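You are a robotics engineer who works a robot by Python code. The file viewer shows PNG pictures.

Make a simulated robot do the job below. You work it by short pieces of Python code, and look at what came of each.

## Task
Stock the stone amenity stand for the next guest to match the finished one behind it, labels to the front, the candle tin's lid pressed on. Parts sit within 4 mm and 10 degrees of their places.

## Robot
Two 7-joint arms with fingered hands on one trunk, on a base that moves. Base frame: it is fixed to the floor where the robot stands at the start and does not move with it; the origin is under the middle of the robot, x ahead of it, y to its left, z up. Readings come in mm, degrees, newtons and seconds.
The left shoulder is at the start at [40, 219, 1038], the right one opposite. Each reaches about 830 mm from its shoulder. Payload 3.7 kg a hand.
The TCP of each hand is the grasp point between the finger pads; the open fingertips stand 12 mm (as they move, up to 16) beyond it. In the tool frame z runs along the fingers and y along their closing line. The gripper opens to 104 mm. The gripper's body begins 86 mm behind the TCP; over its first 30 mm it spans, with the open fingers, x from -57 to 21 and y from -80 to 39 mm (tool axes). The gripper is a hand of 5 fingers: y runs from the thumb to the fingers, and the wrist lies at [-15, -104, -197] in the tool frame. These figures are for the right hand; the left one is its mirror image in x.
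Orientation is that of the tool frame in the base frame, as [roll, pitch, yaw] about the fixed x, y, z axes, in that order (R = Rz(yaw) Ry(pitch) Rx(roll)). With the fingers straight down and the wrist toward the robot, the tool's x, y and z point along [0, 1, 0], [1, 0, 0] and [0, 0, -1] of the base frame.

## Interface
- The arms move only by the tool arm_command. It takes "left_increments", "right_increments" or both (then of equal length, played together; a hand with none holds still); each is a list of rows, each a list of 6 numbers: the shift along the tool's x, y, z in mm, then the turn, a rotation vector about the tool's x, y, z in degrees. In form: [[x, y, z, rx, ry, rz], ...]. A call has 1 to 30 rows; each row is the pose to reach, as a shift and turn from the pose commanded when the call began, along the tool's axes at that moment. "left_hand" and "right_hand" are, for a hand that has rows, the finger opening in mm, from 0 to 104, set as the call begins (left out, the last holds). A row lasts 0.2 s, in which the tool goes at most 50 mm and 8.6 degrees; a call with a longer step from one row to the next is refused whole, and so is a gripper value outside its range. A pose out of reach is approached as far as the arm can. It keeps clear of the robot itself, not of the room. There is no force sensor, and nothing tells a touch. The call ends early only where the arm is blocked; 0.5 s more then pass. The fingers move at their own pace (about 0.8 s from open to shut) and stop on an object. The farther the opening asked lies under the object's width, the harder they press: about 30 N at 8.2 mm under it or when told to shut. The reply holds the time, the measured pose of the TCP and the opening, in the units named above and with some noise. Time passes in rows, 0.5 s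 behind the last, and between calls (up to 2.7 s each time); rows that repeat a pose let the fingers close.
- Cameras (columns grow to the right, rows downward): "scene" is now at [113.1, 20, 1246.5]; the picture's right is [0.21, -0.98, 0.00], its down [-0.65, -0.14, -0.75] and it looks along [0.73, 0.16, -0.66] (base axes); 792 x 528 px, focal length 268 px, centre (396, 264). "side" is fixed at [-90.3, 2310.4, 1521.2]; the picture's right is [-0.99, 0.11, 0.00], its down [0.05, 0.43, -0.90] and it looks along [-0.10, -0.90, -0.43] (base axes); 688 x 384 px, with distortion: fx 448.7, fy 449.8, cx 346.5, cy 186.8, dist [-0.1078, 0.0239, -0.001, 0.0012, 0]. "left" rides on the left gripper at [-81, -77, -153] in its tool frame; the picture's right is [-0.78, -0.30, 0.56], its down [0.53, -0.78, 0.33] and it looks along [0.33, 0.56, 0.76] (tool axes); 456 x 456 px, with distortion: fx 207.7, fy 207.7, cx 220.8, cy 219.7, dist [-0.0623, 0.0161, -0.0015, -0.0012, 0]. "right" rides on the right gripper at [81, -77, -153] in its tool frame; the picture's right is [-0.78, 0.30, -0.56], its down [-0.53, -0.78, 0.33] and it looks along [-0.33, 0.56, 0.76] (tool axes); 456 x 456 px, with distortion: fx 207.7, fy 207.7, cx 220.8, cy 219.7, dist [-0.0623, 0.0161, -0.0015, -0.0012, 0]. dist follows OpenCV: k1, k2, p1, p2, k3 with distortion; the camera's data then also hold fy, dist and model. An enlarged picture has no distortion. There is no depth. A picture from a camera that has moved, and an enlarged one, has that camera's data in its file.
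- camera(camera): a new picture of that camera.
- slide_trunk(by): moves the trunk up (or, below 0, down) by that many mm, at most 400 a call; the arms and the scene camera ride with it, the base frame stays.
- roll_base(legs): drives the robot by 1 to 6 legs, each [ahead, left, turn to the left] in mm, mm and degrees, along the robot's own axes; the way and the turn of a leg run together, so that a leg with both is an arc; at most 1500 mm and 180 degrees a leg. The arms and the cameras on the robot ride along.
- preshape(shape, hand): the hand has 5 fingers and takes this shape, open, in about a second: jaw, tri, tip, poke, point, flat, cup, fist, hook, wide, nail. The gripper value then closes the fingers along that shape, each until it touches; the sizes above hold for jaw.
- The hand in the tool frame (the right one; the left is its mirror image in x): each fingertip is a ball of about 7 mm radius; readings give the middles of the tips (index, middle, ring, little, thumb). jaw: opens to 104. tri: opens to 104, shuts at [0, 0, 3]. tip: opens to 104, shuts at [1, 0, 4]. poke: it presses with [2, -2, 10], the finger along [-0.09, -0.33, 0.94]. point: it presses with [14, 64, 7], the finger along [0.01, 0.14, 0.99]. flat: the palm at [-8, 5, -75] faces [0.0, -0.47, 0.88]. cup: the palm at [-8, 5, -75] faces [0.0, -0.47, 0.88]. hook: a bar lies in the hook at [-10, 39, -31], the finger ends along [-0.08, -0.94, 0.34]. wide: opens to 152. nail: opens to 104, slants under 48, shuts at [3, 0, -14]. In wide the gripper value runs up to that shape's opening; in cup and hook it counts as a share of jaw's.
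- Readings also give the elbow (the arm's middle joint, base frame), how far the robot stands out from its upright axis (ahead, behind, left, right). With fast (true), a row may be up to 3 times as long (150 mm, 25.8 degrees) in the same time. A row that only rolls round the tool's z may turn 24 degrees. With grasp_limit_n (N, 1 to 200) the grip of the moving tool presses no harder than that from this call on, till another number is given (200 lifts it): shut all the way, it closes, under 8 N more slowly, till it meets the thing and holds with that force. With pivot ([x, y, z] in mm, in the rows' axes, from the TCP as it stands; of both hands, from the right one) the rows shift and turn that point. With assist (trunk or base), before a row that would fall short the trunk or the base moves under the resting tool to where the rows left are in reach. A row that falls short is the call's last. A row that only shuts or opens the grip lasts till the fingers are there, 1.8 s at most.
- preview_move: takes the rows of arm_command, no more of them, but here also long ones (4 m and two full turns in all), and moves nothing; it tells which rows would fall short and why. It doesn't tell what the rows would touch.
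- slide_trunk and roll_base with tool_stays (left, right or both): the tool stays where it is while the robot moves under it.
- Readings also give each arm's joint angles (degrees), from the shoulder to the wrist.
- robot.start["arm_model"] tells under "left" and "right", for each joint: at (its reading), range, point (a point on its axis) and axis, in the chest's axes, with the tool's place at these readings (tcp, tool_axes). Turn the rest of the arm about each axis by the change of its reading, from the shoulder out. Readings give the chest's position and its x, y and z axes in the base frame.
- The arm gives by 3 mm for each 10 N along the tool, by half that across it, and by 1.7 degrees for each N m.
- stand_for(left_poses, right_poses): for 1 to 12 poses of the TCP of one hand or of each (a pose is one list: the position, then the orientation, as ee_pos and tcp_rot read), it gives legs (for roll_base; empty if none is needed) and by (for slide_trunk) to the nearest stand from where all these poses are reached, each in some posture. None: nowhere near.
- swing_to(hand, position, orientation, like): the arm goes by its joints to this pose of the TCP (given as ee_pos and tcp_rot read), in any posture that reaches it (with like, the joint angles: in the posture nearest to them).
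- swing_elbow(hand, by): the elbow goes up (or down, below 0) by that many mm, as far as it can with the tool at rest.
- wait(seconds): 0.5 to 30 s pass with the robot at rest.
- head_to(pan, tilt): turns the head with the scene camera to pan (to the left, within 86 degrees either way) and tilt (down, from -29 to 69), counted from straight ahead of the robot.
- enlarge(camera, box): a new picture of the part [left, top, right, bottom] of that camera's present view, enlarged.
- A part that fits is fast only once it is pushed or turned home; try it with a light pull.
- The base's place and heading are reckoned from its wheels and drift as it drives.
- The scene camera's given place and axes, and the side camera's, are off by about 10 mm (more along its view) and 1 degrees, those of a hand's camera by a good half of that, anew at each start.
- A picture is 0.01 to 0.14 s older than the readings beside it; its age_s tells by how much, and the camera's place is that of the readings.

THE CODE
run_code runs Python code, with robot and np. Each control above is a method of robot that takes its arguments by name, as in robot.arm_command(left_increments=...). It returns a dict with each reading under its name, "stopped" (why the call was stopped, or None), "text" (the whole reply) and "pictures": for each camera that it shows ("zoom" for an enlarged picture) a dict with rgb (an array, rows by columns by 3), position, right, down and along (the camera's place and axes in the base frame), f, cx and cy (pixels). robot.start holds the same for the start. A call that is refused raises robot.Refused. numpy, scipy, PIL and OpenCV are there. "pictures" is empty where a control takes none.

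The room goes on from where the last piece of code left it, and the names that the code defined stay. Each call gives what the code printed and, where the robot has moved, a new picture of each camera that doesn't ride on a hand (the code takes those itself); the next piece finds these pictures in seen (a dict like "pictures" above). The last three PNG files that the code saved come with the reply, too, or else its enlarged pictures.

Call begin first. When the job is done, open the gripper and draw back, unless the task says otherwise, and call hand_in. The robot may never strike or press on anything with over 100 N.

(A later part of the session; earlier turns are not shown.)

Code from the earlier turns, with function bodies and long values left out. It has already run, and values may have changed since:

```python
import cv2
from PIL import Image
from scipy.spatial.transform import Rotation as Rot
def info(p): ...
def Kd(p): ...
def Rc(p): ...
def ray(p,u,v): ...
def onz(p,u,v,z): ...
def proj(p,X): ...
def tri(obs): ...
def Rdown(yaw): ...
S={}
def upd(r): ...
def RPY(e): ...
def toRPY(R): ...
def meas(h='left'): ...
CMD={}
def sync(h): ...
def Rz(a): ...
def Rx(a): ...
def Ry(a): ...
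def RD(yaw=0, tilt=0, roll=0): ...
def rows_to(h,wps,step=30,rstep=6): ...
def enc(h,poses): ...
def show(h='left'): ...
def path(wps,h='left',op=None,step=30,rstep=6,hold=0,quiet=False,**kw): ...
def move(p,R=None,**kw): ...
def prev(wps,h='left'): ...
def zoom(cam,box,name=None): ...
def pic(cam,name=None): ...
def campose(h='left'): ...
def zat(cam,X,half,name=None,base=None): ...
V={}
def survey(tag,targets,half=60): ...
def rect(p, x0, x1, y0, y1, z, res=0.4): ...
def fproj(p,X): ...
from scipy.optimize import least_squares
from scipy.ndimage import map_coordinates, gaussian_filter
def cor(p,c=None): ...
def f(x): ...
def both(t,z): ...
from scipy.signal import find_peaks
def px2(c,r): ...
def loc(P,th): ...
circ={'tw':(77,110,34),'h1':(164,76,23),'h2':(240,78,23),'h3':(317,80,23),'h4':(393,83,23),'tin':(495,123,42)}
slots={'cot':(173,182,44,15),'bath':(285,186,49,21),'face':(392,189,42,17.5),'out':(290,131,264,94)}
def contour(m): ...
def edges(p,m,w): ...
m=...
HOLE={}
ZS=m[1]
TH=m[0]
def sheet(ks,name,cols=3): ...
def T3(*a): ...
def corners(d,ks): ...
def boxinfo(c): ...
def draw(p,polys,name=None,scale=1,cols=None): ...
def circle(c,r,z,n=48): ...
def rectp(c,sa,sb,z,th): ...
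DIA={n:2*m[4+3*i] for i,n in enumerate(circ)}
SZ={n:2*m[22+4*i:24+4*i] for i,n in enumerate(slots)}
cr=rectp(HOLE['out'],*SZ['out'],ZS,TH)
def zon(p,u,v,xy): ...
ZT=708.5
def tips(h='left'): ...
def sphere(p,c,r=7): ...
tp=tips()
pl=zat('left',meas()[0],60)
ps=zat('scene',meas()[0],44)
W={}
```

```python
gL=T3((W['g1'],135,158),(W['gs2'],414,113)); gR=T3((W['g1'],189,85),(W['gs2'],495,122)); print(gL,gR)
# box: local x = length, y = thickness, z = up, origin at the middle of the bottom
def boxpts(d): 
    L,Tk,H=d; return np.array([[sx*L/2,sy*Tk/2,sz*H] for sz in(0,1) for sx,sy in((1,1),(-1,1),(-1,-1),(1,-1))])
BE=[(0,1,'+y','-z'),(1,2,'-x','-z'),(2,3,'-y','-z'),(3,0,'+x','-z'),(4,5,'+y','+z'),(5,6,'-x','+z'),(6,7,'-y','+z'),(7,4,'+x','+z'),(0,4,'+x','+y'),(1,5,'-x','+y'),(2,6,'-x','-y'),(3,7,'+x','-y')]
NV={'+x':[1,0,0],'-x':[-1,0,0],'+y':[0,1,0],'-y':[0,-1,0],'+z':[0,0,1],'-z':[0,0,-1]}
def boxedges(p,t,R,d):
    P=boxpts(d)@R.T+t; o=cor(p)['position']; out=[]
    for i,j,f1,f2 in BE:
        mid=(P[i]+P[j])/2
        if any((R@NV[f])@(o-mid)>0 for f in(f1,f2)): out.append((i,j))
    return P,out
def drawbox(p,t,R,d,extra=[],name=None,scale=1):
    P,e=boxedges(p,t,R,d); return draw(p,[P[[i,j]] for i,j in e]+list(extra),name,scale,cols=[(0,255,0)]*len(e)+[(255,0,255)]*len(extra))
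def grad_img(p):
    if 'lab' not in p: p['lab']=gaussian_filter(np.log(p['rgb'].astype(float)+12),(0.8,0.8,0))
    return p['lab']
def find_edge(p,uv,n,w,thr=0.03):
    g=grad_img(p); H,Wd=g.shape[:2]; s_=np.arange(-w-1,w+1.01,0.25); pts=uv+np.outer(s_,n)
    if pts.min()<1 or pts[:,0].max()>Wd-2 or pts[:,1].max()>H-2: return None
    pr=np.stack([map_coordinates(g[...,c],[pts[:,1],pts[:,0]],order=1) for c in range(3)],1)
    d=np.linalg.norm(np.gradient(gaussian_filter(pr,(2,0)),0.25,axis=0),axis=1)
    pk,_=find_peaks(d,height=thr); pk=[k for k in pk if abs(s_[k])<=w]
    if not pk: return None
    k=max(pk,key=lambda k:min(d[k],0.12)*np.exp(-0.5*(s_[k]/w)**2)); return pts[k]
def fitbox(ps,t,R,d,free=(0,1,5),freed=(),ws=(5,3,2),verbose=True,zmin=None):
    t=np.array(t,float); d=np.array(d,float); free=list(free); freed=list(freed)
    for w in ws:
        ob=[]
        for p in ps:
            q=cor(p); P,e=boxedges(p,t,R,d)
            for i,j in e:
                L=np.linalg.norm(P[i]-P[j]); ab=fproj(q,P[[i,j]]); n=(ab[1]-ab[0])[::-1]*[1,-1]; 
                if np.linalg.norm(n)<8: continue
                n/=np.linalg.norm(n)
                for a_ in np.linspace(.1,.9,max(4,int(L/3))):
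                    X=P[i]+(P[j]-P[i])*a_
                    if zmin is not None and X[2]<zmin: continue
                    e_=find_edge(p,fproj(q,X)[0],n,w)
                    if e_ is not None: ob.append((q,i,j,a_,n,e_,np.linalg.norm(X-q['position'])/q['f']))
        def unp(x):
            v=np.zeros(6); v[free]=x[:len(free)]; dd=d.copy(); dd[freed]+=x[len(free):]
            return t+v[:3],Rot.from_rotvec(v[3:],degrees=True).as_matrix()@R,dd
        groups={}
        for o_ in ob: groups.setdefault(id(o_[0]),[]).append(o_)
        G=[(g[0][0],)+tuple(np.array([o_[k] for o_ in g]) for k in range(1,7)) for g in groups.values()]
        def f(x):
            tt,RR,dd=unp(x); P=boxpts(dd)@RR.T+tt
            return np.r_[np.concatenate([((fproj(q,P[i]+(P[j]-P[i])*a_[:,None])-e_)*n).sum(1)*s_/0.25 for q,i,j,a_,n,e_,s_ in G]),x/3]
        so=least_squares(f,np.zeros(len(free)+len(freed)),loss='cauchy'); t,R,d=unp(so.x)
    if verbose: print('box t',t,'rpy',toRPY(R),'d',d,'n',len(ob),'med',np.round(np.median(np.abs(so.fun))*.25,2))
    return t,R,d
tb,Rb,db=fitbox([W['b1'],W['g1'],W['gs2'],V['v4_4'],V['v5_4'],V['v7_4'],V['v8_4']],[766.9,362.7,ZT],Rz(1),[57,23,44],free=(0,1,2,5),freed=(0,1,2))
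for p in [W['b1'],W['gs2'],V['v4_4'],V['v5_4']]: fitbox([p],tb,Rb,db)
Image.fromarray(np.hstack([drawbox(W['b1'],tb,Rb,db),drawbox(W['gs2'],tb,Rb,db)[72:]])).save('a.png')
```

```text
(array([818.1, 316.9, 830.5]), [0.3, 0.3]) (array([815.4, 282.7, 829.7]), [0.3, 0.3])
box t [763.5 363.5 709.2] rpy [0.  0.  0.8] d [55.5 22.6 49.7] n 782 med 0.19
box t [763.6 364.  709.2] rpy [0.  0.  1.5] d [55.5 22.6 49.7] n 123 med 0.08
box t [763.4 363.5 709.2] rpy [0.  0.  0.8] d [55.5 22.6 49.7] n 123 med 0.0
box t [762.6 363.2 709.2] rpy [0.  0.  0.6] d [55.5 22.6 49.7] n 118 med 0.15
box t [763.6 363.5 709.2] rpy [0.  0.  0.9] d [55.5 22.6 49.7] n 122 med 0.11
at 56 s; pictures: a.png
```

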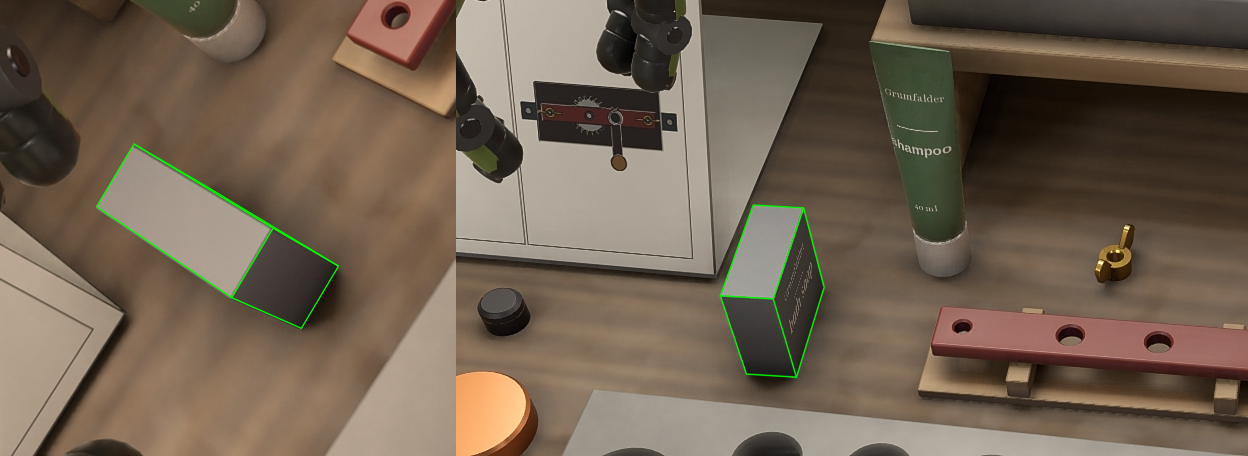

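```python
def poseerr(p,R,h='left'):
    pm,Rm=meas(h); return np.array(p)-pm, Rot.from_matrix(R@Rm.T).as_rotvec(degrees=True)
def goto(p,R=None,h='left',tol=0.5,n=3,quiet=False,**kw):
    p=np.array(p,float); sync(h); R=CMD[h][1] if R is None else R
    move(p,R,h=h,quiet=True,**kw)
    for i in range(n):
        e,er=poseerr(p,R,h)
        if np.linalg.norm(e)<tol and np.linalg.norm(er)<0.3: break
        if np.linalg.norm(e)>6: print('LARGE ERR',e); break
        sync(h); move(p,R,h=h,quiet=True,hold=1)
    if not quiet:
        show(h); e,er=poseerr(p,R,h); print('   left to go',e,np.round(er,2).tolist(),'iters',i)
Rg=RD(-89.2,0,15)
prev([([745,363.5,850],Rg),([759,363.5,790],Rg),([759,363.5,750],Rg)])
goto([735,363.5,860],Rg,op=38)
goto([758,363.5,790],Rg,step=15)
tp=tips()
pl=zat('left',[763,363,750],55); ps=zat('scene',[770,350,790],44)
fitbox([pl],tb,Rb,db); fitbox([ps],tb,Rb,db)
Image.fromarray(np.hstack([drawbox(pl,tb,Rb,db),drawbox(ps,tb,Rb,db)[36:-36]])).save('a.png')
```

```text
left hand would fall short: row 2, 3 (row 2: joint 1, 5 at its end (1 is at the shoulder); short by 8.0 mm and 0.0 degrees; another posture of the arm reaches the last pose; with assist the robot looks for a place from which the rows are in reach)
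left fingertips at the last pose, as now bent (base frame): [[752.0, 335.0, 743.0], [770.0, 335.0, 748.0], [769.0, 371.0, 810.0], [778.0, 373.0, 819.0], [760.0, 394.0, 747.0]]
t 60.3 left pos [735.3, 364.6, 861.1] rot [-179.9, -14.9, 0.7] open 38.8 q [-66.2, 129.3, 56.6, 84.0, 140.2, -51.8, -82.2] elbow [432.7, 581.5, 1113.9] chest [191.3, 128.1, 1038.1]
   left to go [-0.3 -1.1 -1.1] [-0.1, -0.1, 0.07] iters 2
LARGE ERR [ 4.6  2.8 -2.7]
t 61.8 left pos [753.4, 360.7, 792.7] rot [-179.9, -15.0, 0.7] open 38.8 q [-67.0, 138.8, 39.2, 77.8, 162.2, -42.4, -101.5] elbow [465.9, 545.2, 1122.3] chest [191.3, 128.1, 1037.9]
   left to go [ 4.6  2.8 -2.7] [-0.1, -0.0, 0.07] iters 0
box t [765.4 361.  709.2] rpy [0.  0.  4.5] d [55.5 22.6 49.7] n 11 med 0.1
box t [765.4 363.9 709.2] rpy [0.  0.  4.1] d [55.5 22.6 49.7] n 32 med 0.32
at 62 s; pictures: scene, side, a.png
```

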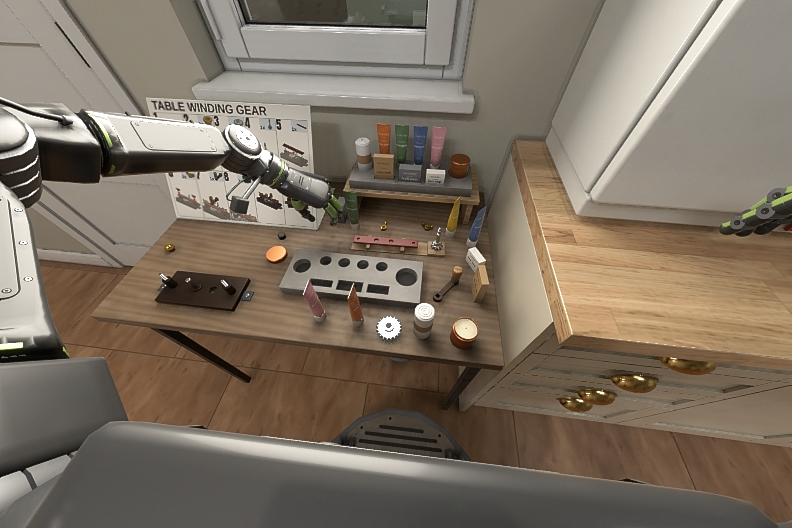

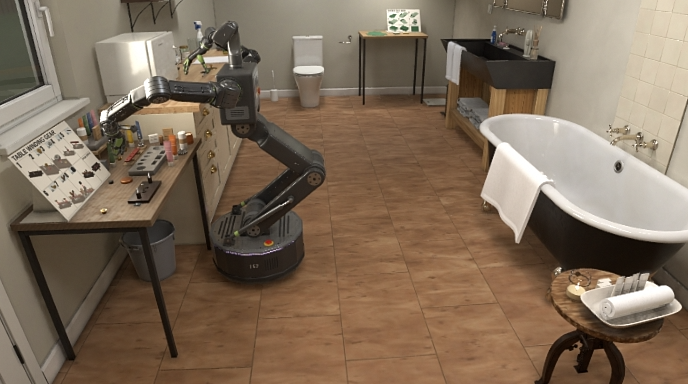

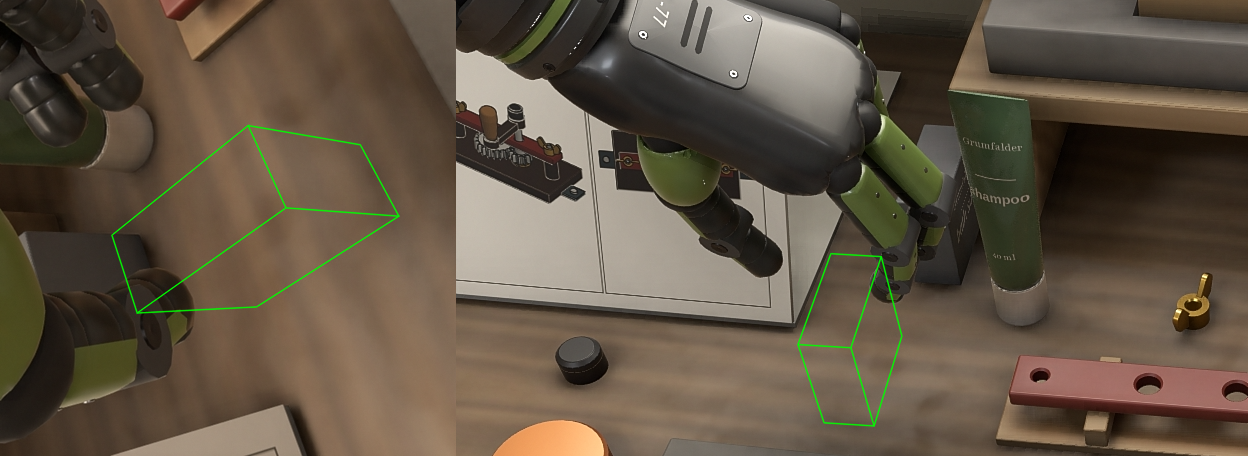

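```python
p1=zat('scene',[800,340,760],60,'a'); p2=zoom('side',[50,110,165,190],'b'); p3=pic('left','c')
print(S['stopped'], S['left_joint angles'])
```

```text
None [-67.0, 138.8, 39.2, 77.8, 162.2, -42.4, -101.5]
at 62 s; pictures: a.png, b.png, c.png
```

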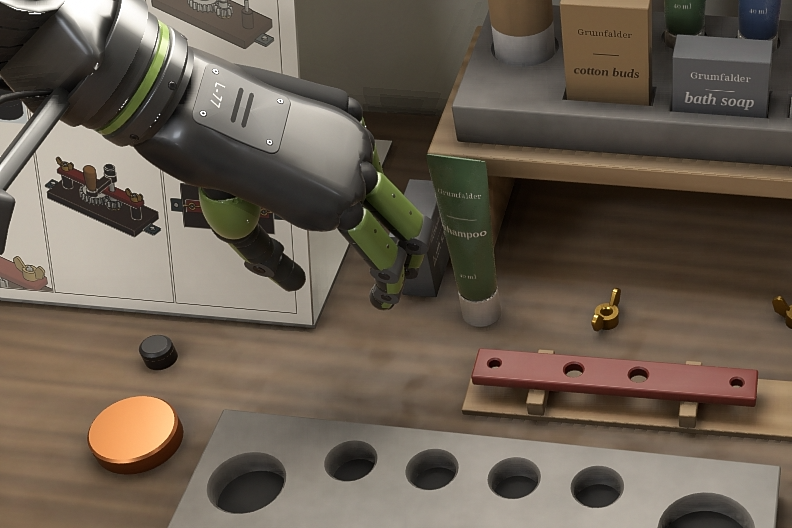

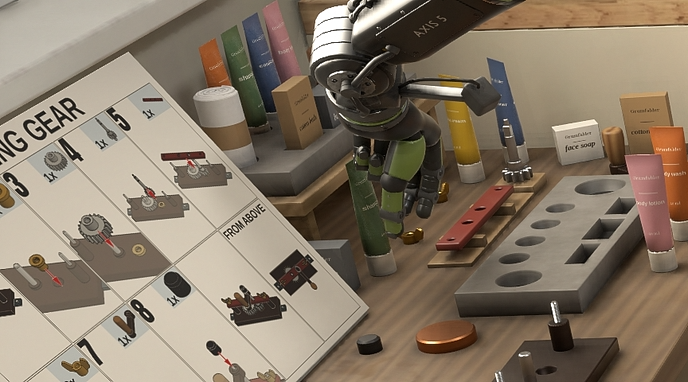

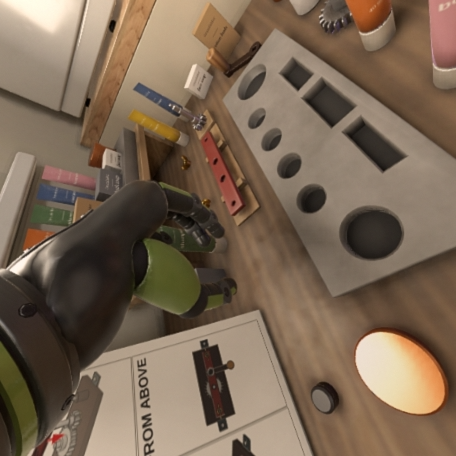

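```python
r=upd(robot.slide_trunk(by=150)); print(r['text']); sync('left'); sync('right')
p1=zat('scene',[850,340,760],44,'a')
```

```text
t: 64.3
left_ee_pos: [754.3, 361.5, 942.2]
left_tcp_rot: [-179.9, -14.9, 0.7]
left_opening: 38.8
left_shape: tri
left_fingertips: [[-9.0, 25.8, 3.9], [9.0, 25.8, 4.4], [24.9, -6.8, -54.6], [37.3, -7.5, -61.0], [0.4, -26.7, 2.9]]
left_joint angles: [-66.6, 139.2, 38.0, 77.8, 163.7, -42.2, -102.5]
left_elbow: [468.2, 547.0, 1273.7]
right_ee_pos: [479.0, -227.9, 1180.4]
right_tcp_rot: [-179.9, 0.0, 89.8]
right_opening: 103.8
right_shape: jaw
right_fingertips: [[6.2, 57.4, 2.4], [-10.1, 58.6, 3.3], [-27.5, 59.0, -0.1], [-43.3, 57.3, -18.1], [0.1, -58.7, 2.0]]
right_joint angles: [76.6, 99.5, -28.6, 132.6, -76.8, 93.3, -142.5]
right_elbow: [189.0, -400.8, 1213.9]
trunk travel left (down, up): [-425.0, 46.0]
robot x, y, heading: [191.0, 126.8, -0.3]
stands out: [606.0, 327.0, 492.0, 606.0]
chest position: [193.1, 127.3, 1187.6]
chest axes: [[1.0, -0.0043, -0.0012], [0.0043, 1.0, 0.0005], [0.0012, -0.0005, 1.0]]
head pan, tilt: [5.9, 52.1]
at 64 s; pictures: scene, side, a.png
```

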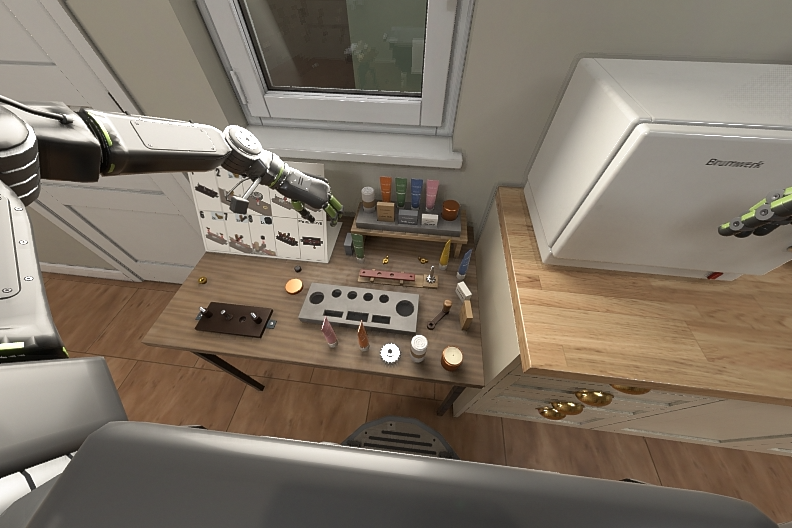

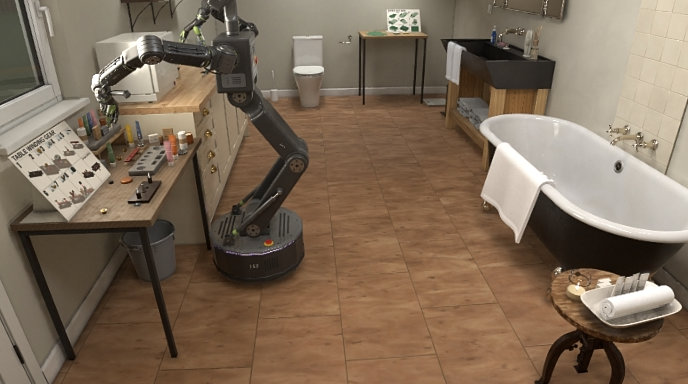

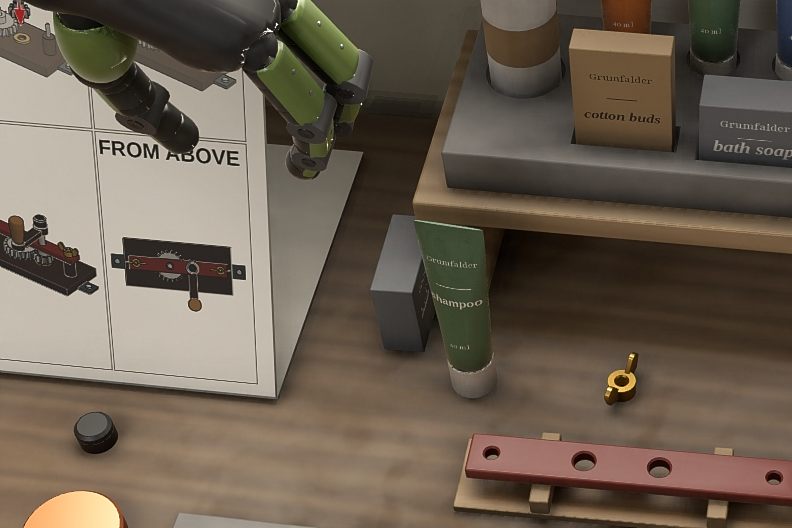

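```python
AM=robot.start['arm_model']
def fk(q,h='left',full=False):
    A=AM[h]; R=np.eye(3); t=np.zeros(3); pts=[]; axs=[]
    for i in range(7):
        ax=np.array(A['axis'][i]); ax=ax/np.linalg.norm(ax); pt=np.array(A['point'][i])
        pts.append(R@pt+t); axs.append(R@ax)
        Ri=Rot.from_rotvec(ax*np.radians(q[i]-A['at'][i])).as_matrix()
        t=R@(pt-Ri@pt)+t; R=R@Ri
    p=R@np.array(A['tcp'])+t; Rt=R@np.array(A['tool_axes']).T
    return (p,Rt,np.array(pts),np.array(axs)) if full else (p,Rt)
def chest(): return np.array(S['chest position']),np.array(S['chest axes']).T
c0,Rch=chest(); p,R=fk(S['left_joint angles']); print(c0+Rch@p,toRPY(Rch@R),S['left_ee_pos'])
def ik(p,R,q0,c0=None,Rch=None,h='left',w=0.02,qn=None):
    if c0 is None: c0,Rch=chest()
    if Rch is None: Rch=np.eye(3)
    pc=Rch.T@(np.array(p)-c0); Rcg=Rch.T@R; lim=np.array(AM[h]['range']); qn=np.array(q0 if qn is None else qn,float)
    def f(q):
        pp,RR=fk(q,h); return np.r_[pp-pc,Rot.from_matrix(RR@Rcg.T).as_rotvec(degrees=True)*3,(q-qn)*w]
    so=least_squares(f,np.clip(q0,lim[:,0]+1,lim[:,1]-1),bounds=(lim[:,0],lim[:,1]))
    return so.x,np.linalg.norm(so.fun[:6]),min((so.x-lim[:,0]).min(),(lim[:,1]-so.x).min())
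tests={'cot':([625,-19,780],RD(-87)),'face':([710,-21,745],RD(-63)),'blue':([785,-15,810],RD(-30)),'green':([817,300,810],RD(-4)),'bath':([860,345,750],RD(-89,0,25)),'lid':([689,476,715],RD(-30)),'pink':([535,319,810],RD(-90)),'tin':([514,19,750],RD(-30)),'tw':([649,395,800],RD(-20)),'slot':([601,205,755],RD(-2)),'h4':([664,204,820],RD(-2))}
for cz in(1037,1187):
  print('chest z',cz)
  for n,(p,R) in tests.items():
    for qn in([60,45,-60,90,0,45,60],[60,45,-60,90,90,-45,-20]):
        q,e,mg=ik(p,R,qn,np.array([191,128,cz]),np.eye(3)); el=fk(q,full=True)[2][3]+[191,128,cz]
        print(n,np.round(q),round(e,1),round(mg),np.round(el),end=' | ')
    print()
p2=zat('scene',[860,340,735],22,'a')
```

```text
[754.8 360.1 942.6] [-179.9  -14.9    0.6] [754.3, 361.5, 942.2]
chest z 1037
cot [ 116.  -10. -139.   83.    2.   20.  115.] 0.0 8 [ 516.  281. 1162.] | cot [ 72.   6. -78.  83.  80. -62. -15.] 0.0 29 [535. 360. 945.] | 
face [ 110.  -15. -147.   68.   -6.   14.  141.] 0.1 0 [ 522.  252. 1123.] | face [ 70.   1. -78.  68.  66. -56.   1.] 0.0 24 [531. 334. 934.] | 
blue [ 78.  -6. -74.  56.  51. -65.  33.] 0.0 17 [538. 292. 978.] | blue [ 79.  -6. -76.  56.  53. -64.  34.] 0.0 17 [540. 294. 983.] | 
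green [ 80.  36. -79.  83.  55. -66.  46.] 0.0 49 [495. 518. 993.] | green [ 71.  34. -65.  83.  48. -73.  41.] 0.0 42 [493. 508. 955.] | 
bath [  84.   32. -101.   47.  -44.   50.   78.] 0.0 45 [ 508.  500. 1004.] | bath [ 68.  30. -58.  47.  97. -64. -94.] 0.0 45 [498. 489. 939.] | 
lid [ 58.  71. -73.  95. -96.  41. 171.] 0.1 1 [338. 640. 978.] | lid [ 51.  70. -64.  95.  82. -44.  -9.] 0.0 49 [335. 639. 966.] | 
pink [ 72.  70. -76. 122. -71.  63. 135.] 0.0 22 [ 351.  639. 1005.] | pink [ 59.  68. -60. 123. 105. -68. -43.] 0.0 21 [350. 636. 977.] | 
tin [ 72.   6. -95. 120.  34. -89.  83.] 0.0 24 [533. 359. 939.] | tin [  47.    4.  -76.  120.   19. -101.   60.] 0.0 14 [468. 349. 826.] | 
tw [ 127.   65. -147.  107.  -65.   27.  172.] 48.0 0 [ 358.  629. 1112.] | tw [ 55.  70. -58. 120.  63. -62.  29.] 0.0 24 [338. 640. 977.] | 
slot [ 68.  36. -85. 128.  34. -92.  86.] 0.0 16 [481. 516. 938.] | slot [  45.   30.  -61.  128.   22. -103.   67.] 0.0 12 [439. 490. 844.] | 
h4 [ 84.  35. -87. 117.  49. -86.  81.] 0.0 27 [ 502.  510. 1009.] | h4 [  62.   30.  -62.  117.   37. -100.   67.] 0.0 15 [488. 488. 914.] | 
chest z 1187
cot [  93.  -13. -144.   69.    2.   14.  103.] 0.0 3 [ 538.  266. 1188.] | cot [ 58.   3. -82.  69.  74. -50. -28.] 0.0 26 [ 501.  344. 1020.] | 
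face [  83.  -17. -147.   48.  -19.   12.  140.] 0.1 0 [ 527.  246. 1133.] | face [ 57.  -5. -81.  48.  66. -41. -14.] 0.0 18 [ 496.  298. 1019.] | 
blue [ 63. -12. -73.  41.  40. -50.  28.] 0.0 11 [ 506.  264. 1051.] | blue [ 65. -11. -79.  41.  44. -48.  30.] 0.0 12 [ 511.  267. 1060.] | 
green [ 65.  32. -82.  72.  43. -51.  50.] 0.0 55 [ 486.  496. 1071.] | green [ 54.  29. -63.  72.  36. -58.  40.] 0.0 52 [ 470.  484. 1028.] | 
bath [ 66.  13. -94.   8. -34.  54.  51.] 6.0 6 [ 516.  398. 1057.] | bath [  63.   12.  -50.    8.  101.  -57. -127.] 6.0 6 [ 516.  398. 1057.] | 
lid [  82.   52. -137.   76.    9.    5.   85.] 0.0 10 [ 433.  589. 1145.] | lid [ 39.  58. -67.  77.  84. -28. -23.] 0.0 67 [ 354.  605. 1049.] | 
pink [ 59.  65. -89. 112. -81.  45. 123.] 0.0 32 [ 364.  625. 1110.] | pink [ 45.  64. -70. 112.  94. -52. -55.] 0.0 32 [ 347.  623. 1080.] | 
tin [ 38.   9. -88. 104.   6. -77.  64.] 0.0 32 [427. 378. 939.] | tin [ 25.   7. -75. 104.  -1. -78.  50.] 0.0 30 [370. 368. 903.] | 
tw [ 60.  66. -91. 109.  42. -37.  44.] 0.0 35 [ 359.  628. 1115.] | tw [ 32.  62. -54. 109.  44. -47.  29.] 0.0 35 [ 327.  619. 1055.] | 
slot [ 38.  33. -78. 112.   8. -79.  77.] 0.0 32 [407. 502. 973.] | slot [ 23.  27. -59. 112.   2. -80.  61.] 0.0 32 [352. 477. 924.] | 
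h4 [ 56.  32. -82. 108.  24. -78.  77.] 0.0 36 [ 464.  500. 1035.] | h4 [ 39.  27. -61. 108.  15. -84.  60.] 0.0 31 [421. 476. 968.] |
at 64 s; pictures: a.png
```

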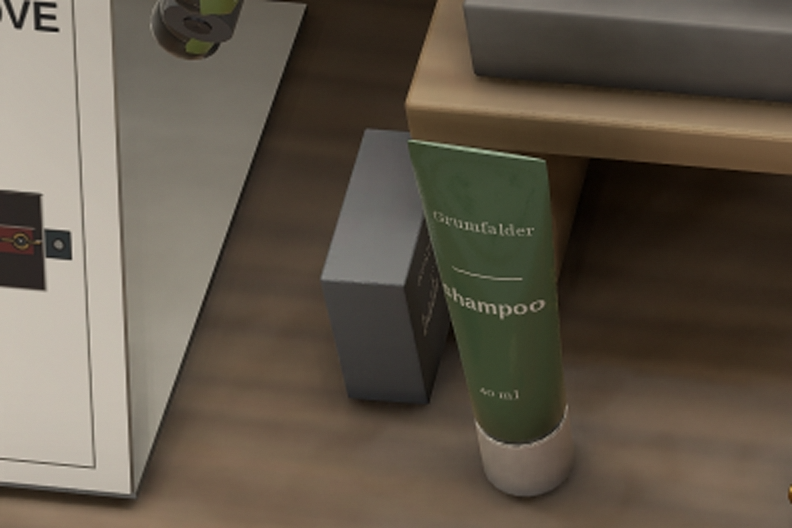

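```python
def path(wps,h='left',op=None,step=30,rstep=6,hold=0,quiet=False,check=True,**kw):
    poses=rows_to(h,wps,step,rstep); poses+= [poses[-1]]*hold
    while poses:
        ch,poses=poses[:30],poses[30:]
        args={h+'_increments':enc(h,ch)}
        if check:
            pr=robot.preview_move(**args); S['prev']=pr['text']
            if 'would fall short' in pr['text']:
                print(pr['text']); raise RuntimeError('preview says short: not moved')
        args.update(kw)
        if op is not None: args[h+'_hand']=float(op)
        r=upd(robot.arm_command(**args)); S['last']=r['text']
        CMD[h]=ch[-1]
        if r['stopped']:
            print('STOPPED',r['stopped']); print(r['text']); sync(h); show(h); raise RuntimeError('stopped')
    if not quiet:
        show(h); p,R=meas(h); print('   err',np.round(p-CMD[h][0],1),np.round(Rot.from_matrix(R@CMD[h][1].T).as_rotvec(degrees=True),2))
    return r
sync('left')
r=prev([([720,370,1000],None or CMD['left'][1]),([600,450,1130],RD(-50))]); print({k:v for k,v in r.items() if k!='text'})
```

```text
every row is in reach
left fingertips at the last pose, as now bent (base frame): [[609.0, 423.0, 1127.0], [623.0, 435.0, 1127.0], [614.0, 471.0, 1186.0], [622.0, 479.0, 1192.0], [582.0, 470.0, 1128.0]]
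{'stopped': None, 'every row is in reach': '', 'left fingertips at the last pose, as now bent (base frame)': [[609.0, 423.0, 1127.0], [623.0, 435.0, 1127.0], [614.0, 471.0, 1186.0], [622.0, 479.0, 1192.0], [582.0, 470.0, 1128.0]], 'pictures': {}}
at 64 s; pictures: scene, side
```

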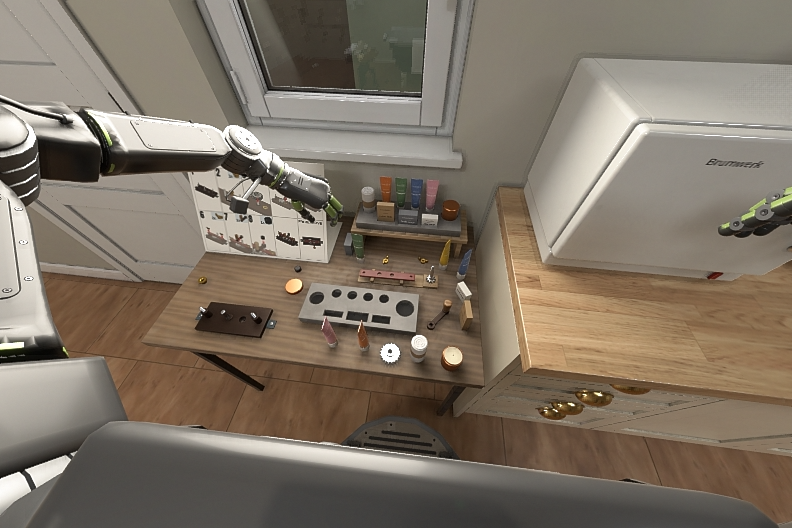

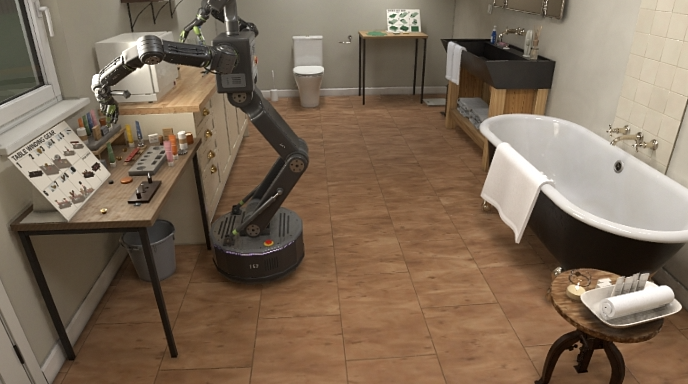

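```python
path([([720,370,1000],None),([590,500,1130],RD(-50))],step=20,rstep=4)
q,e,mg=ik([590,500,1130],RD(-50),[55,60,-60,110,90,-60,-10]); print(q,e,mg)
r=upd(robot.swing_to(hand='left',position=[590,500,1130],orientation=list(map(float,toRPY(RD(-50)))),like=list(map(float,q)))); print(r['text']); sync('left')
```

```text
t 68.1 left pos [589.1, 497.8, 1129.3] rot [-180.0, 0.1, 39.7] open 38.8 q [3.2, 109.8, 6.1, 103.5, 134.1, -64.5, -39.5] elbow [248.2, 645.7, 1300.5] chest [191.1, 128.9, 1188.0]
   err [-0.9 -2.2 -0.7] [-0.1  0.1 -0.3]
[ 71.7  83.2 -43.  103.1 112.  -85.4 -25.7] 0.006599008020801392 29.581898511664704
t: 71.1
left_ee_pos: [590.4, 500.1, 1128.3]
left_tcp_rot: [-180.0, 0.0, 40.1]
left_opening: 38.8
left_shape: tri
left_fingertips: [[-9.0, 25.8, 3.9], [9.0, 25.8, 4.4], [24.9, -6.8, -54.6], [37.3, -7.5, -61.0], [0.4, -26.7, 2.9]]
left_joint angles: [57.8, 80.6, -26.8, 103.4, 109.4, -88.4, -24.4]
left_elbow: [293.8, 658.0, 1171.2]
right_ee_pos: [477.7, -228.1, 1180.1]
right_tcp_rot: [-179.9, 0.1, 89.8]
right_opening: 103.8
right_shape: jaw
right_fingertips: [[6.2, 57.4, 2.4], [-10.1, 58.6, 3.3], [-27.5, 59.0, -0.1], [-43.3, 57.3, -18.1], [0.1, -58.7, 2.0]]
right_joint angles: [77.1, 99.6, -29.4, 132.7, -77.0, 93.2, -142.4]
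right_elbow: [193.3, -406.1, 1215.3]
trunk travel left (down, up): [-426.0, 45.0]
robot x, y, heading: [191.0, 126.8, -0.4]
stands out: [459.0, 327.0, 596.0, 605.0]
chest position: [191.0, 129.1, 1187.6]
chest axes: [[1.0, -0.0044, -0.0001], [0.0044, 1.0, -0.0002], [0.0001, 0.0002, 1.0]]
head pan, tilt: [5.9, 52.1]
at 71 s; pictures: scene, side
```

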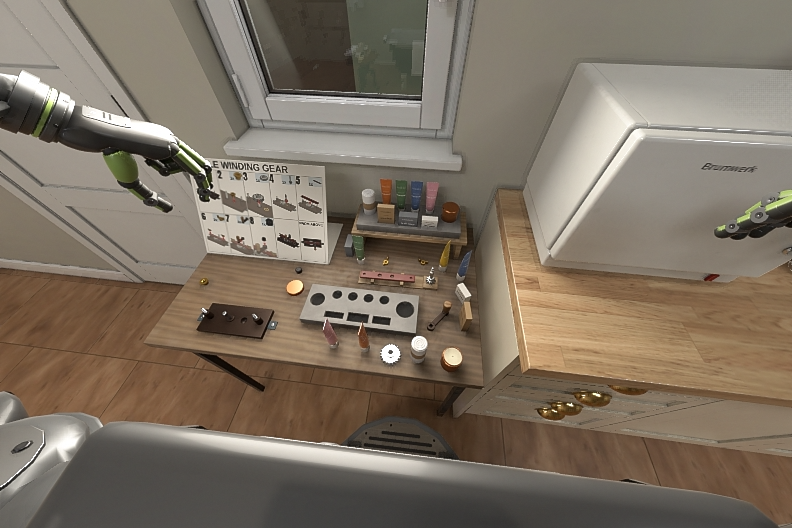

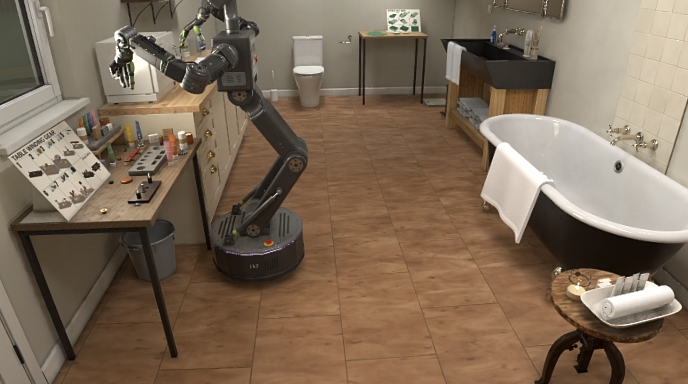

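```python
r=upd(robot.slide_trunk(by=-90)); sync('left'); sync('right'); show()
move([680,400,990],RD(-30),step=25,rstep=5)
sync('left')
move([740,440,960],RD(-15),step=20,rstep=5); upd(robot.wait(seconds=0.5))
W['b2']=zat('left',[870,345,750],50); bb=pic('left')
W['b3']=zat('scene',[870,345,750],44)
Image.fromarray(np.hstack([bb['rgb'],W['b2']['rgb']])).save('a.png'); Image.fromarray(W['b3']['rgb']).save('b.png')
```

```text
t 72.7 left pos [590.3, 500.7, 1040.7] rot [179.9, -0.1, 40.1] open 38.8 q [56.8, 80.6, -25.7, 103.5, 109.2, -88.2, -24.4] elbow [292.8, 654.6, 1081.9] chest [190.1, 128.6, 1100.2]
t 74.4 left pos [680.0, 396.8, 990.1] rot [-179.9, 0.1, 59.8] open 38.8 q [63.3, 59.0, -37.5, 107.5, 78.4, -85.1, 9.3] elbow [398.1, 612.2, 1037.1] chest [190.4, 128.2, 1100.1]
   err [ 0.  -3.2  0.1] [-0.   0.1 -0.2]
t 76.3 left pos [739.3, 443.1, 957.4] rot [-179.9, -0.3, 74.9] open 38.8 q [62.3, 56.1, -40.4, 96.8, 66.6, -81.1, 14.3] elbow [404.9, 605.6, 1027.9] chest [191.0, 128.8, 1100.0]
   err [-0.7  3.1 -2.6] [ 0.3  0.  -0.1]
at 77 s; pictures: scene, side, a.png, b.png
```

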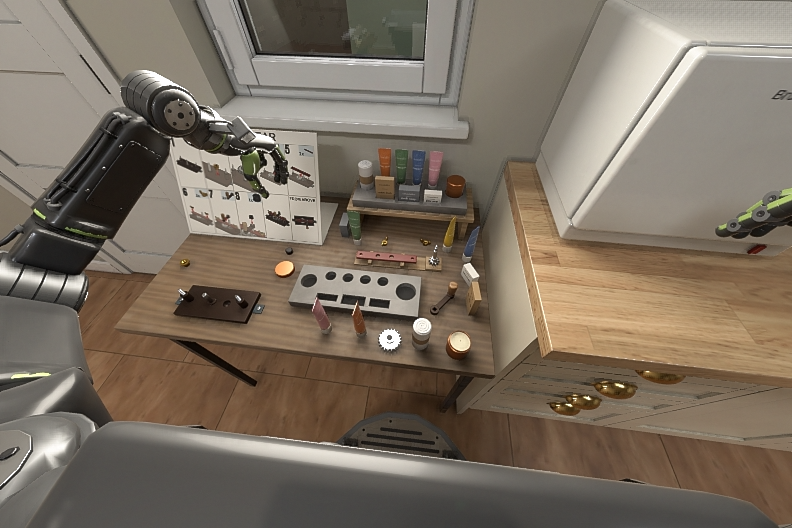

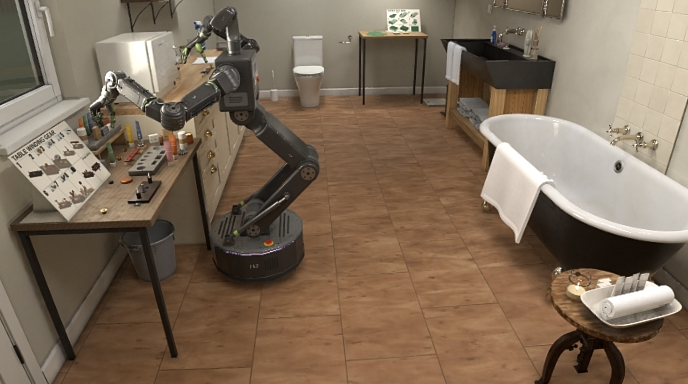

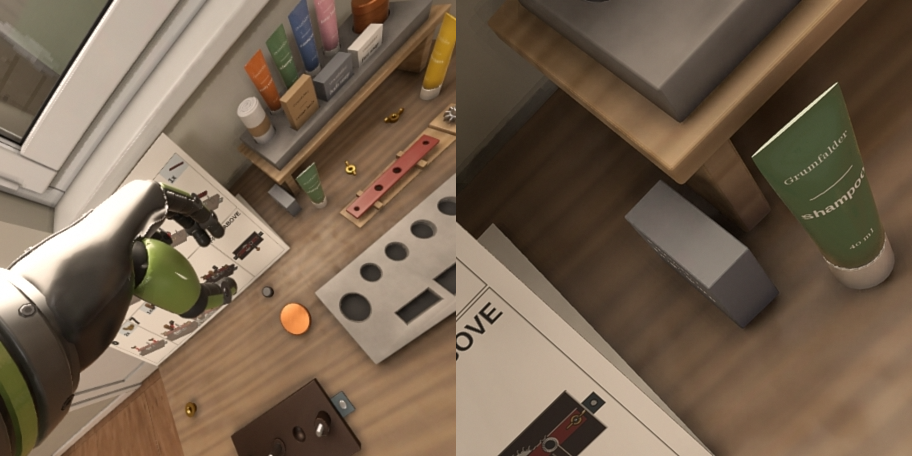

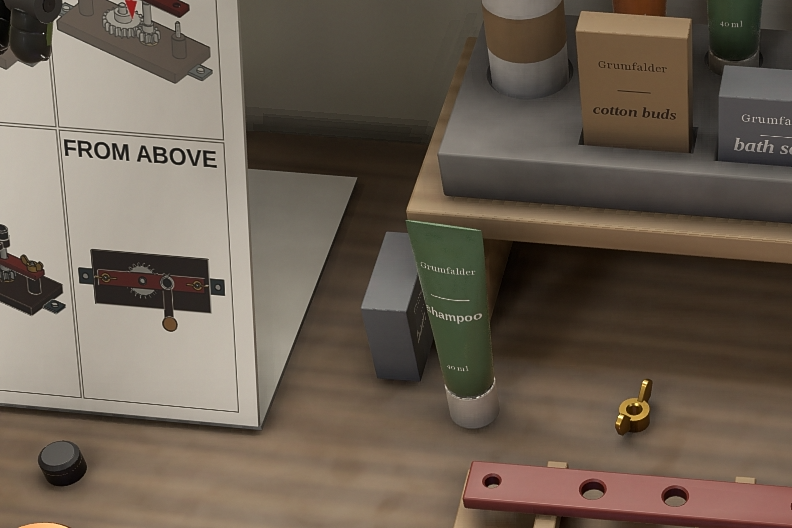

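```python
show()
p=W['b2']; s_=W['b3']
print(onz(cor(p),169,216,759),onz(cor(p),204,180,759),onz(cor(p),293,251,759),onz(cor(p),253,290,759))
tb2,Rb2,_=fitbox([p,s_],[858,346,709.2],Rz(-2),db,ws=(12,6,3,2))
print('riser corner',T3((p,228,143),(s_,408,207)),'under',T3((p,225,183),(s_,411,232)))
print('ref stand corner top',T3((p,211,91),(s_,438,151)),'bottom',T3((p,219,122),(s_,444,194)))
print('leg', onz(cor(p),289,233,ZT),onz(cor(p),316,214,ZT))
print('green',T3((p,295,156),(s_,407,220)),T3((p,380,84),(s_,483,231)))
print('poster BR',onz(cor(s_),259,428,ZT), 'sheet',onz(cor(s_),357,178,ZT))
sb=pic('scene'); sb['cam']='scene'; bb['cam']='left'
print('poster top',T3((bb,163,133),(sb,317,133)))
Image.fromarray(np.hstack([drawbox(p,tb2,Rb2,db),drawbox(s_,tb2,Rb2,db)[36:-36]])).save('a.png')
```

```text
t 76.8 left pos [739.7, 442.9, 957.5] rot [-179.9, -0.3, 74.9] open 38.8 q [62.4, 56.0, -40.4, 96.7, 66.6, -81.2, 14.3] elbow [404.9, 605.6, 1027.9] chest [191.1, 128.8, 1100.0]
[886.  352.3 759. ] [885.8 330.6 759. ] [829.5 331.2 759. ] [829.8 353.3 759. ]
box t [858.6 341.8 709.2] rpy [ 0.   0.  -0.9] d [55.5 22.6 49.7] n 221 med 0.34
riser corner (array([848.5, 324. , 813.7]), [2.8, 2.8]) under (array([858.6, 330.3, 785.9]), [0.0, 0.0])
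ref stand corner top (array([863.7, 313. , 830. ]), [1.7, 1.7]) bottom (array([871.9, 315. , 799.4]), [0.1, 0.1])
leg [864.7 318.8 708.5] [861.7 304.6 708.5]
green (array([815.5, 316.4, 831.7]), [0.3, 0.3]) (array([812.6, 282. , 830.5]), [0.7, 0.7])
poster BR [793.4 405.1 708.5] sheet [984.9 399.9 708.5]
poster top (array([945.1, 400.5, 970.8]), [0.4, 0.4])
at 77 s; pictures: a.png
```

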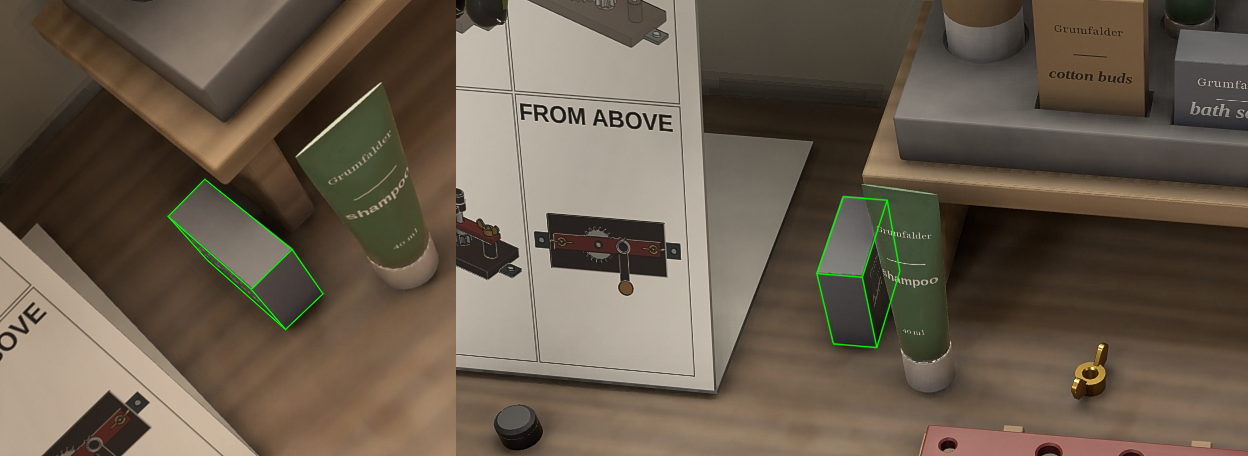

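```python
def standoff(p,w=(4,2,1.2),verbose=True,free=2):
    # shift (base frame) to add to the camera's place so that the stand's model fits this picture
    sh=np.zeros(3)
    for w_ in w:
        q=dict(p); q['position']=np.array(p['position'])+sh
        idx,uv=edges(q,m,w_)
        if len(idx)<15: print('few edges',len(idx)); return sh
        P,N=contour(m); qc=cor(q); d=np.c_[(uv-[qc['cx'],qc['cy']])/qc['f'],np.ones(len(uv))]@Rc(qc).T
        def f(x):
            o=qc['position']+np.r_[x,np.zeros(3-len(x))]; X=o+d*((ZS-o[2])/d[:,2])[:,None]; return ((X-P[idx])*N[idx]).sum(1)/0.2
        so=least_squares(f,np.zeros(free),loss='cauchy'); sh[:free]+=so.x
    if verbose: print(p['cam'],'stand shift',np.round(sh,2).tolist(),'n',len(idx),'med',round(float(np.median(np.abs(so.fun)))*.2,2))
    return sh
def shifted(p,sh):
    q=dict(p); q['position']=np.array(p['position'])+sh; return q
for X in([640,350,ZS],[640,190,ZS]):
    standoff(zat('scene',X,44)); standoff(zat('left',X,60))
standoff(zat('scene',[640,268,ZS],55),free=3)
sb=pic('scene'); sb['cam']='scene'
pz=zat('scene',[640,540,720],66,'a')
print(info(pz))
```

```text
scene stand shift [-0.0, 0.07, 0.0] n 232 med 0.1
left stand shift [1.05, 0.82, 0.0] n 166 med 0.1
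scene stand shift [0.0, 0.07, 0.0] n 217 med 0.1
left stand shift [1.04, 0.89, 0.0] n 118 med 0.09
scene stand shift [-0.09, -0.01, 0.1] n 239 med 0.1
{'position': [295.9, 136.8, 1292.9], 'right': [0.0987, -0.9951, -0.0003], 'down': [-0.7853, -0.0777, -0.6142], 'along': [0.6111, 0.0609, -0.7892], 'f': 1072.8, 'cx': 972.0, 'cy': 188.0, 'age_s': 0.109, 'cam': 'scene', 'tcp': (array([739.7, 442.9, 957.5]), array([[ 0.3,  1. , -0. ],
       [ 1. , -0.3,  0. ],
       [ 0. , -0. , -1. ]])), 'chest': [191.1, 128.8, 1100.0]}
at 77 s; pictures: a.png
```

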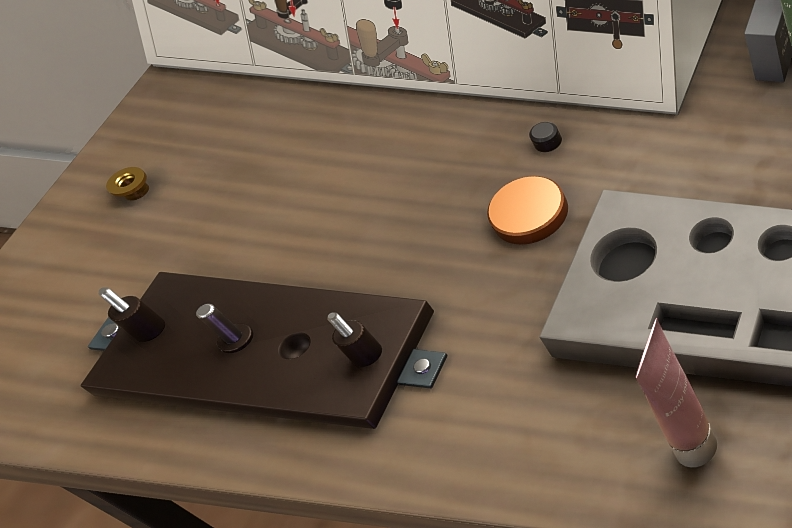

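```python
def settle(t=0.5): return upd(robot.wait(seconds=t))
def goto(p,R=None,h='left',tol=0.6,n=3,quiet=False,**kw):
    p=np.array(p,float); R=CMD[h][1] if R is None else R
    off=OFF[h]
    move(p+off[0],off[1]@R,h=h,quiet=True,**kw)
    i=0
    for i in range(n+1):
        e,er=poseerr(p,R,h)
        if i==n or (np.linalg.norm(e)<tol and np.linalg.norm(er)<0.35): break
        if np.linalg.norm(e)>6: print('LARGE ERR',e); break
        off[0]=off[0]+e*0.8; off[1]=Rot.from_rotvec(er*0.8,degrees=True).as_matrix()@off[1]
        move(p+off[0],off[1]@R,h=h,quiet=True,hold=1)
    if not quiet:
        show(h); print('   left to go',e,np.round(er,2).tolist(),'iters',i,'off',off[0])
OFF={'left':[np.zeros(3),np.eye(3)],'right':[np.zeros(3),np.eye(3)]}
def resync(h='left'):
    sync(h); OFF[h]=[np.zeros(3),np.eye(3)]
resync()
Rg=RD(-4.7)
goto([790,320,930],Rg,op=24,step=20,n=0)
goto([815.4,299.5,870],Rg,step=15)
tp=tips(); print(S['left_fingertips'])
pl=zat('left',[815,300,800],55); ps=zat('scene',[815,300,810],44); pd=zoom('side',[55,95,170,159],'b')
top=np.array([[816.8,316.6,830.5],[814,282.4,830.5]])
Image.fromarray(np.hstack([draw(pl,[top]+[sphere(pl,tp[i]) for i in(0,1,4)]),draw(ps,[top]+[sphere(ps,tp[i]) for i in(0,1,4)])[36:-36]])).save('a.png')
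```

```text
t 78.7 left pos [789.3, 319.7, 930.2] rot [-179.8, 0.0, 85.6] open 22.6 q [67.9, 36.0, -50.9, 91.4, 47.9, -85.5, 36.5] elbow [486.7, 519.8, 1013.8] chest [192.2, 128.0, 1101.2]
   left to go [ 0.7  0.3 -0.2] [-0.02, -0.2, -0.3] iters 0 off [0. 0. 0.]
t 81.6 left pos [815.0, 299.9, 870.4] rot [-179.8, 0.0, 85.1] open 22.6 q [63.8, 31.3, -53.6, 83.7, 42.8, -77.6, 35.4] elbow [489.8, 498.0, 989.1] chest [192.2, 128.2, 1101.2]
   left to go [ 0.4 -0.4 -0.4] [-0.02, -0.2, 0.2] iters 3 off [-0.4  0.2 -1.4]
[[-7.8, 18.7, 3.7], [8.6, 18.8, 4.2], [24.9, -6.8, -54.6], [35.2, -8.2, -61.8], [0.1, -20.2, 3.2]]
at 82 s; pictures: scene, side, b.png, a.png
```

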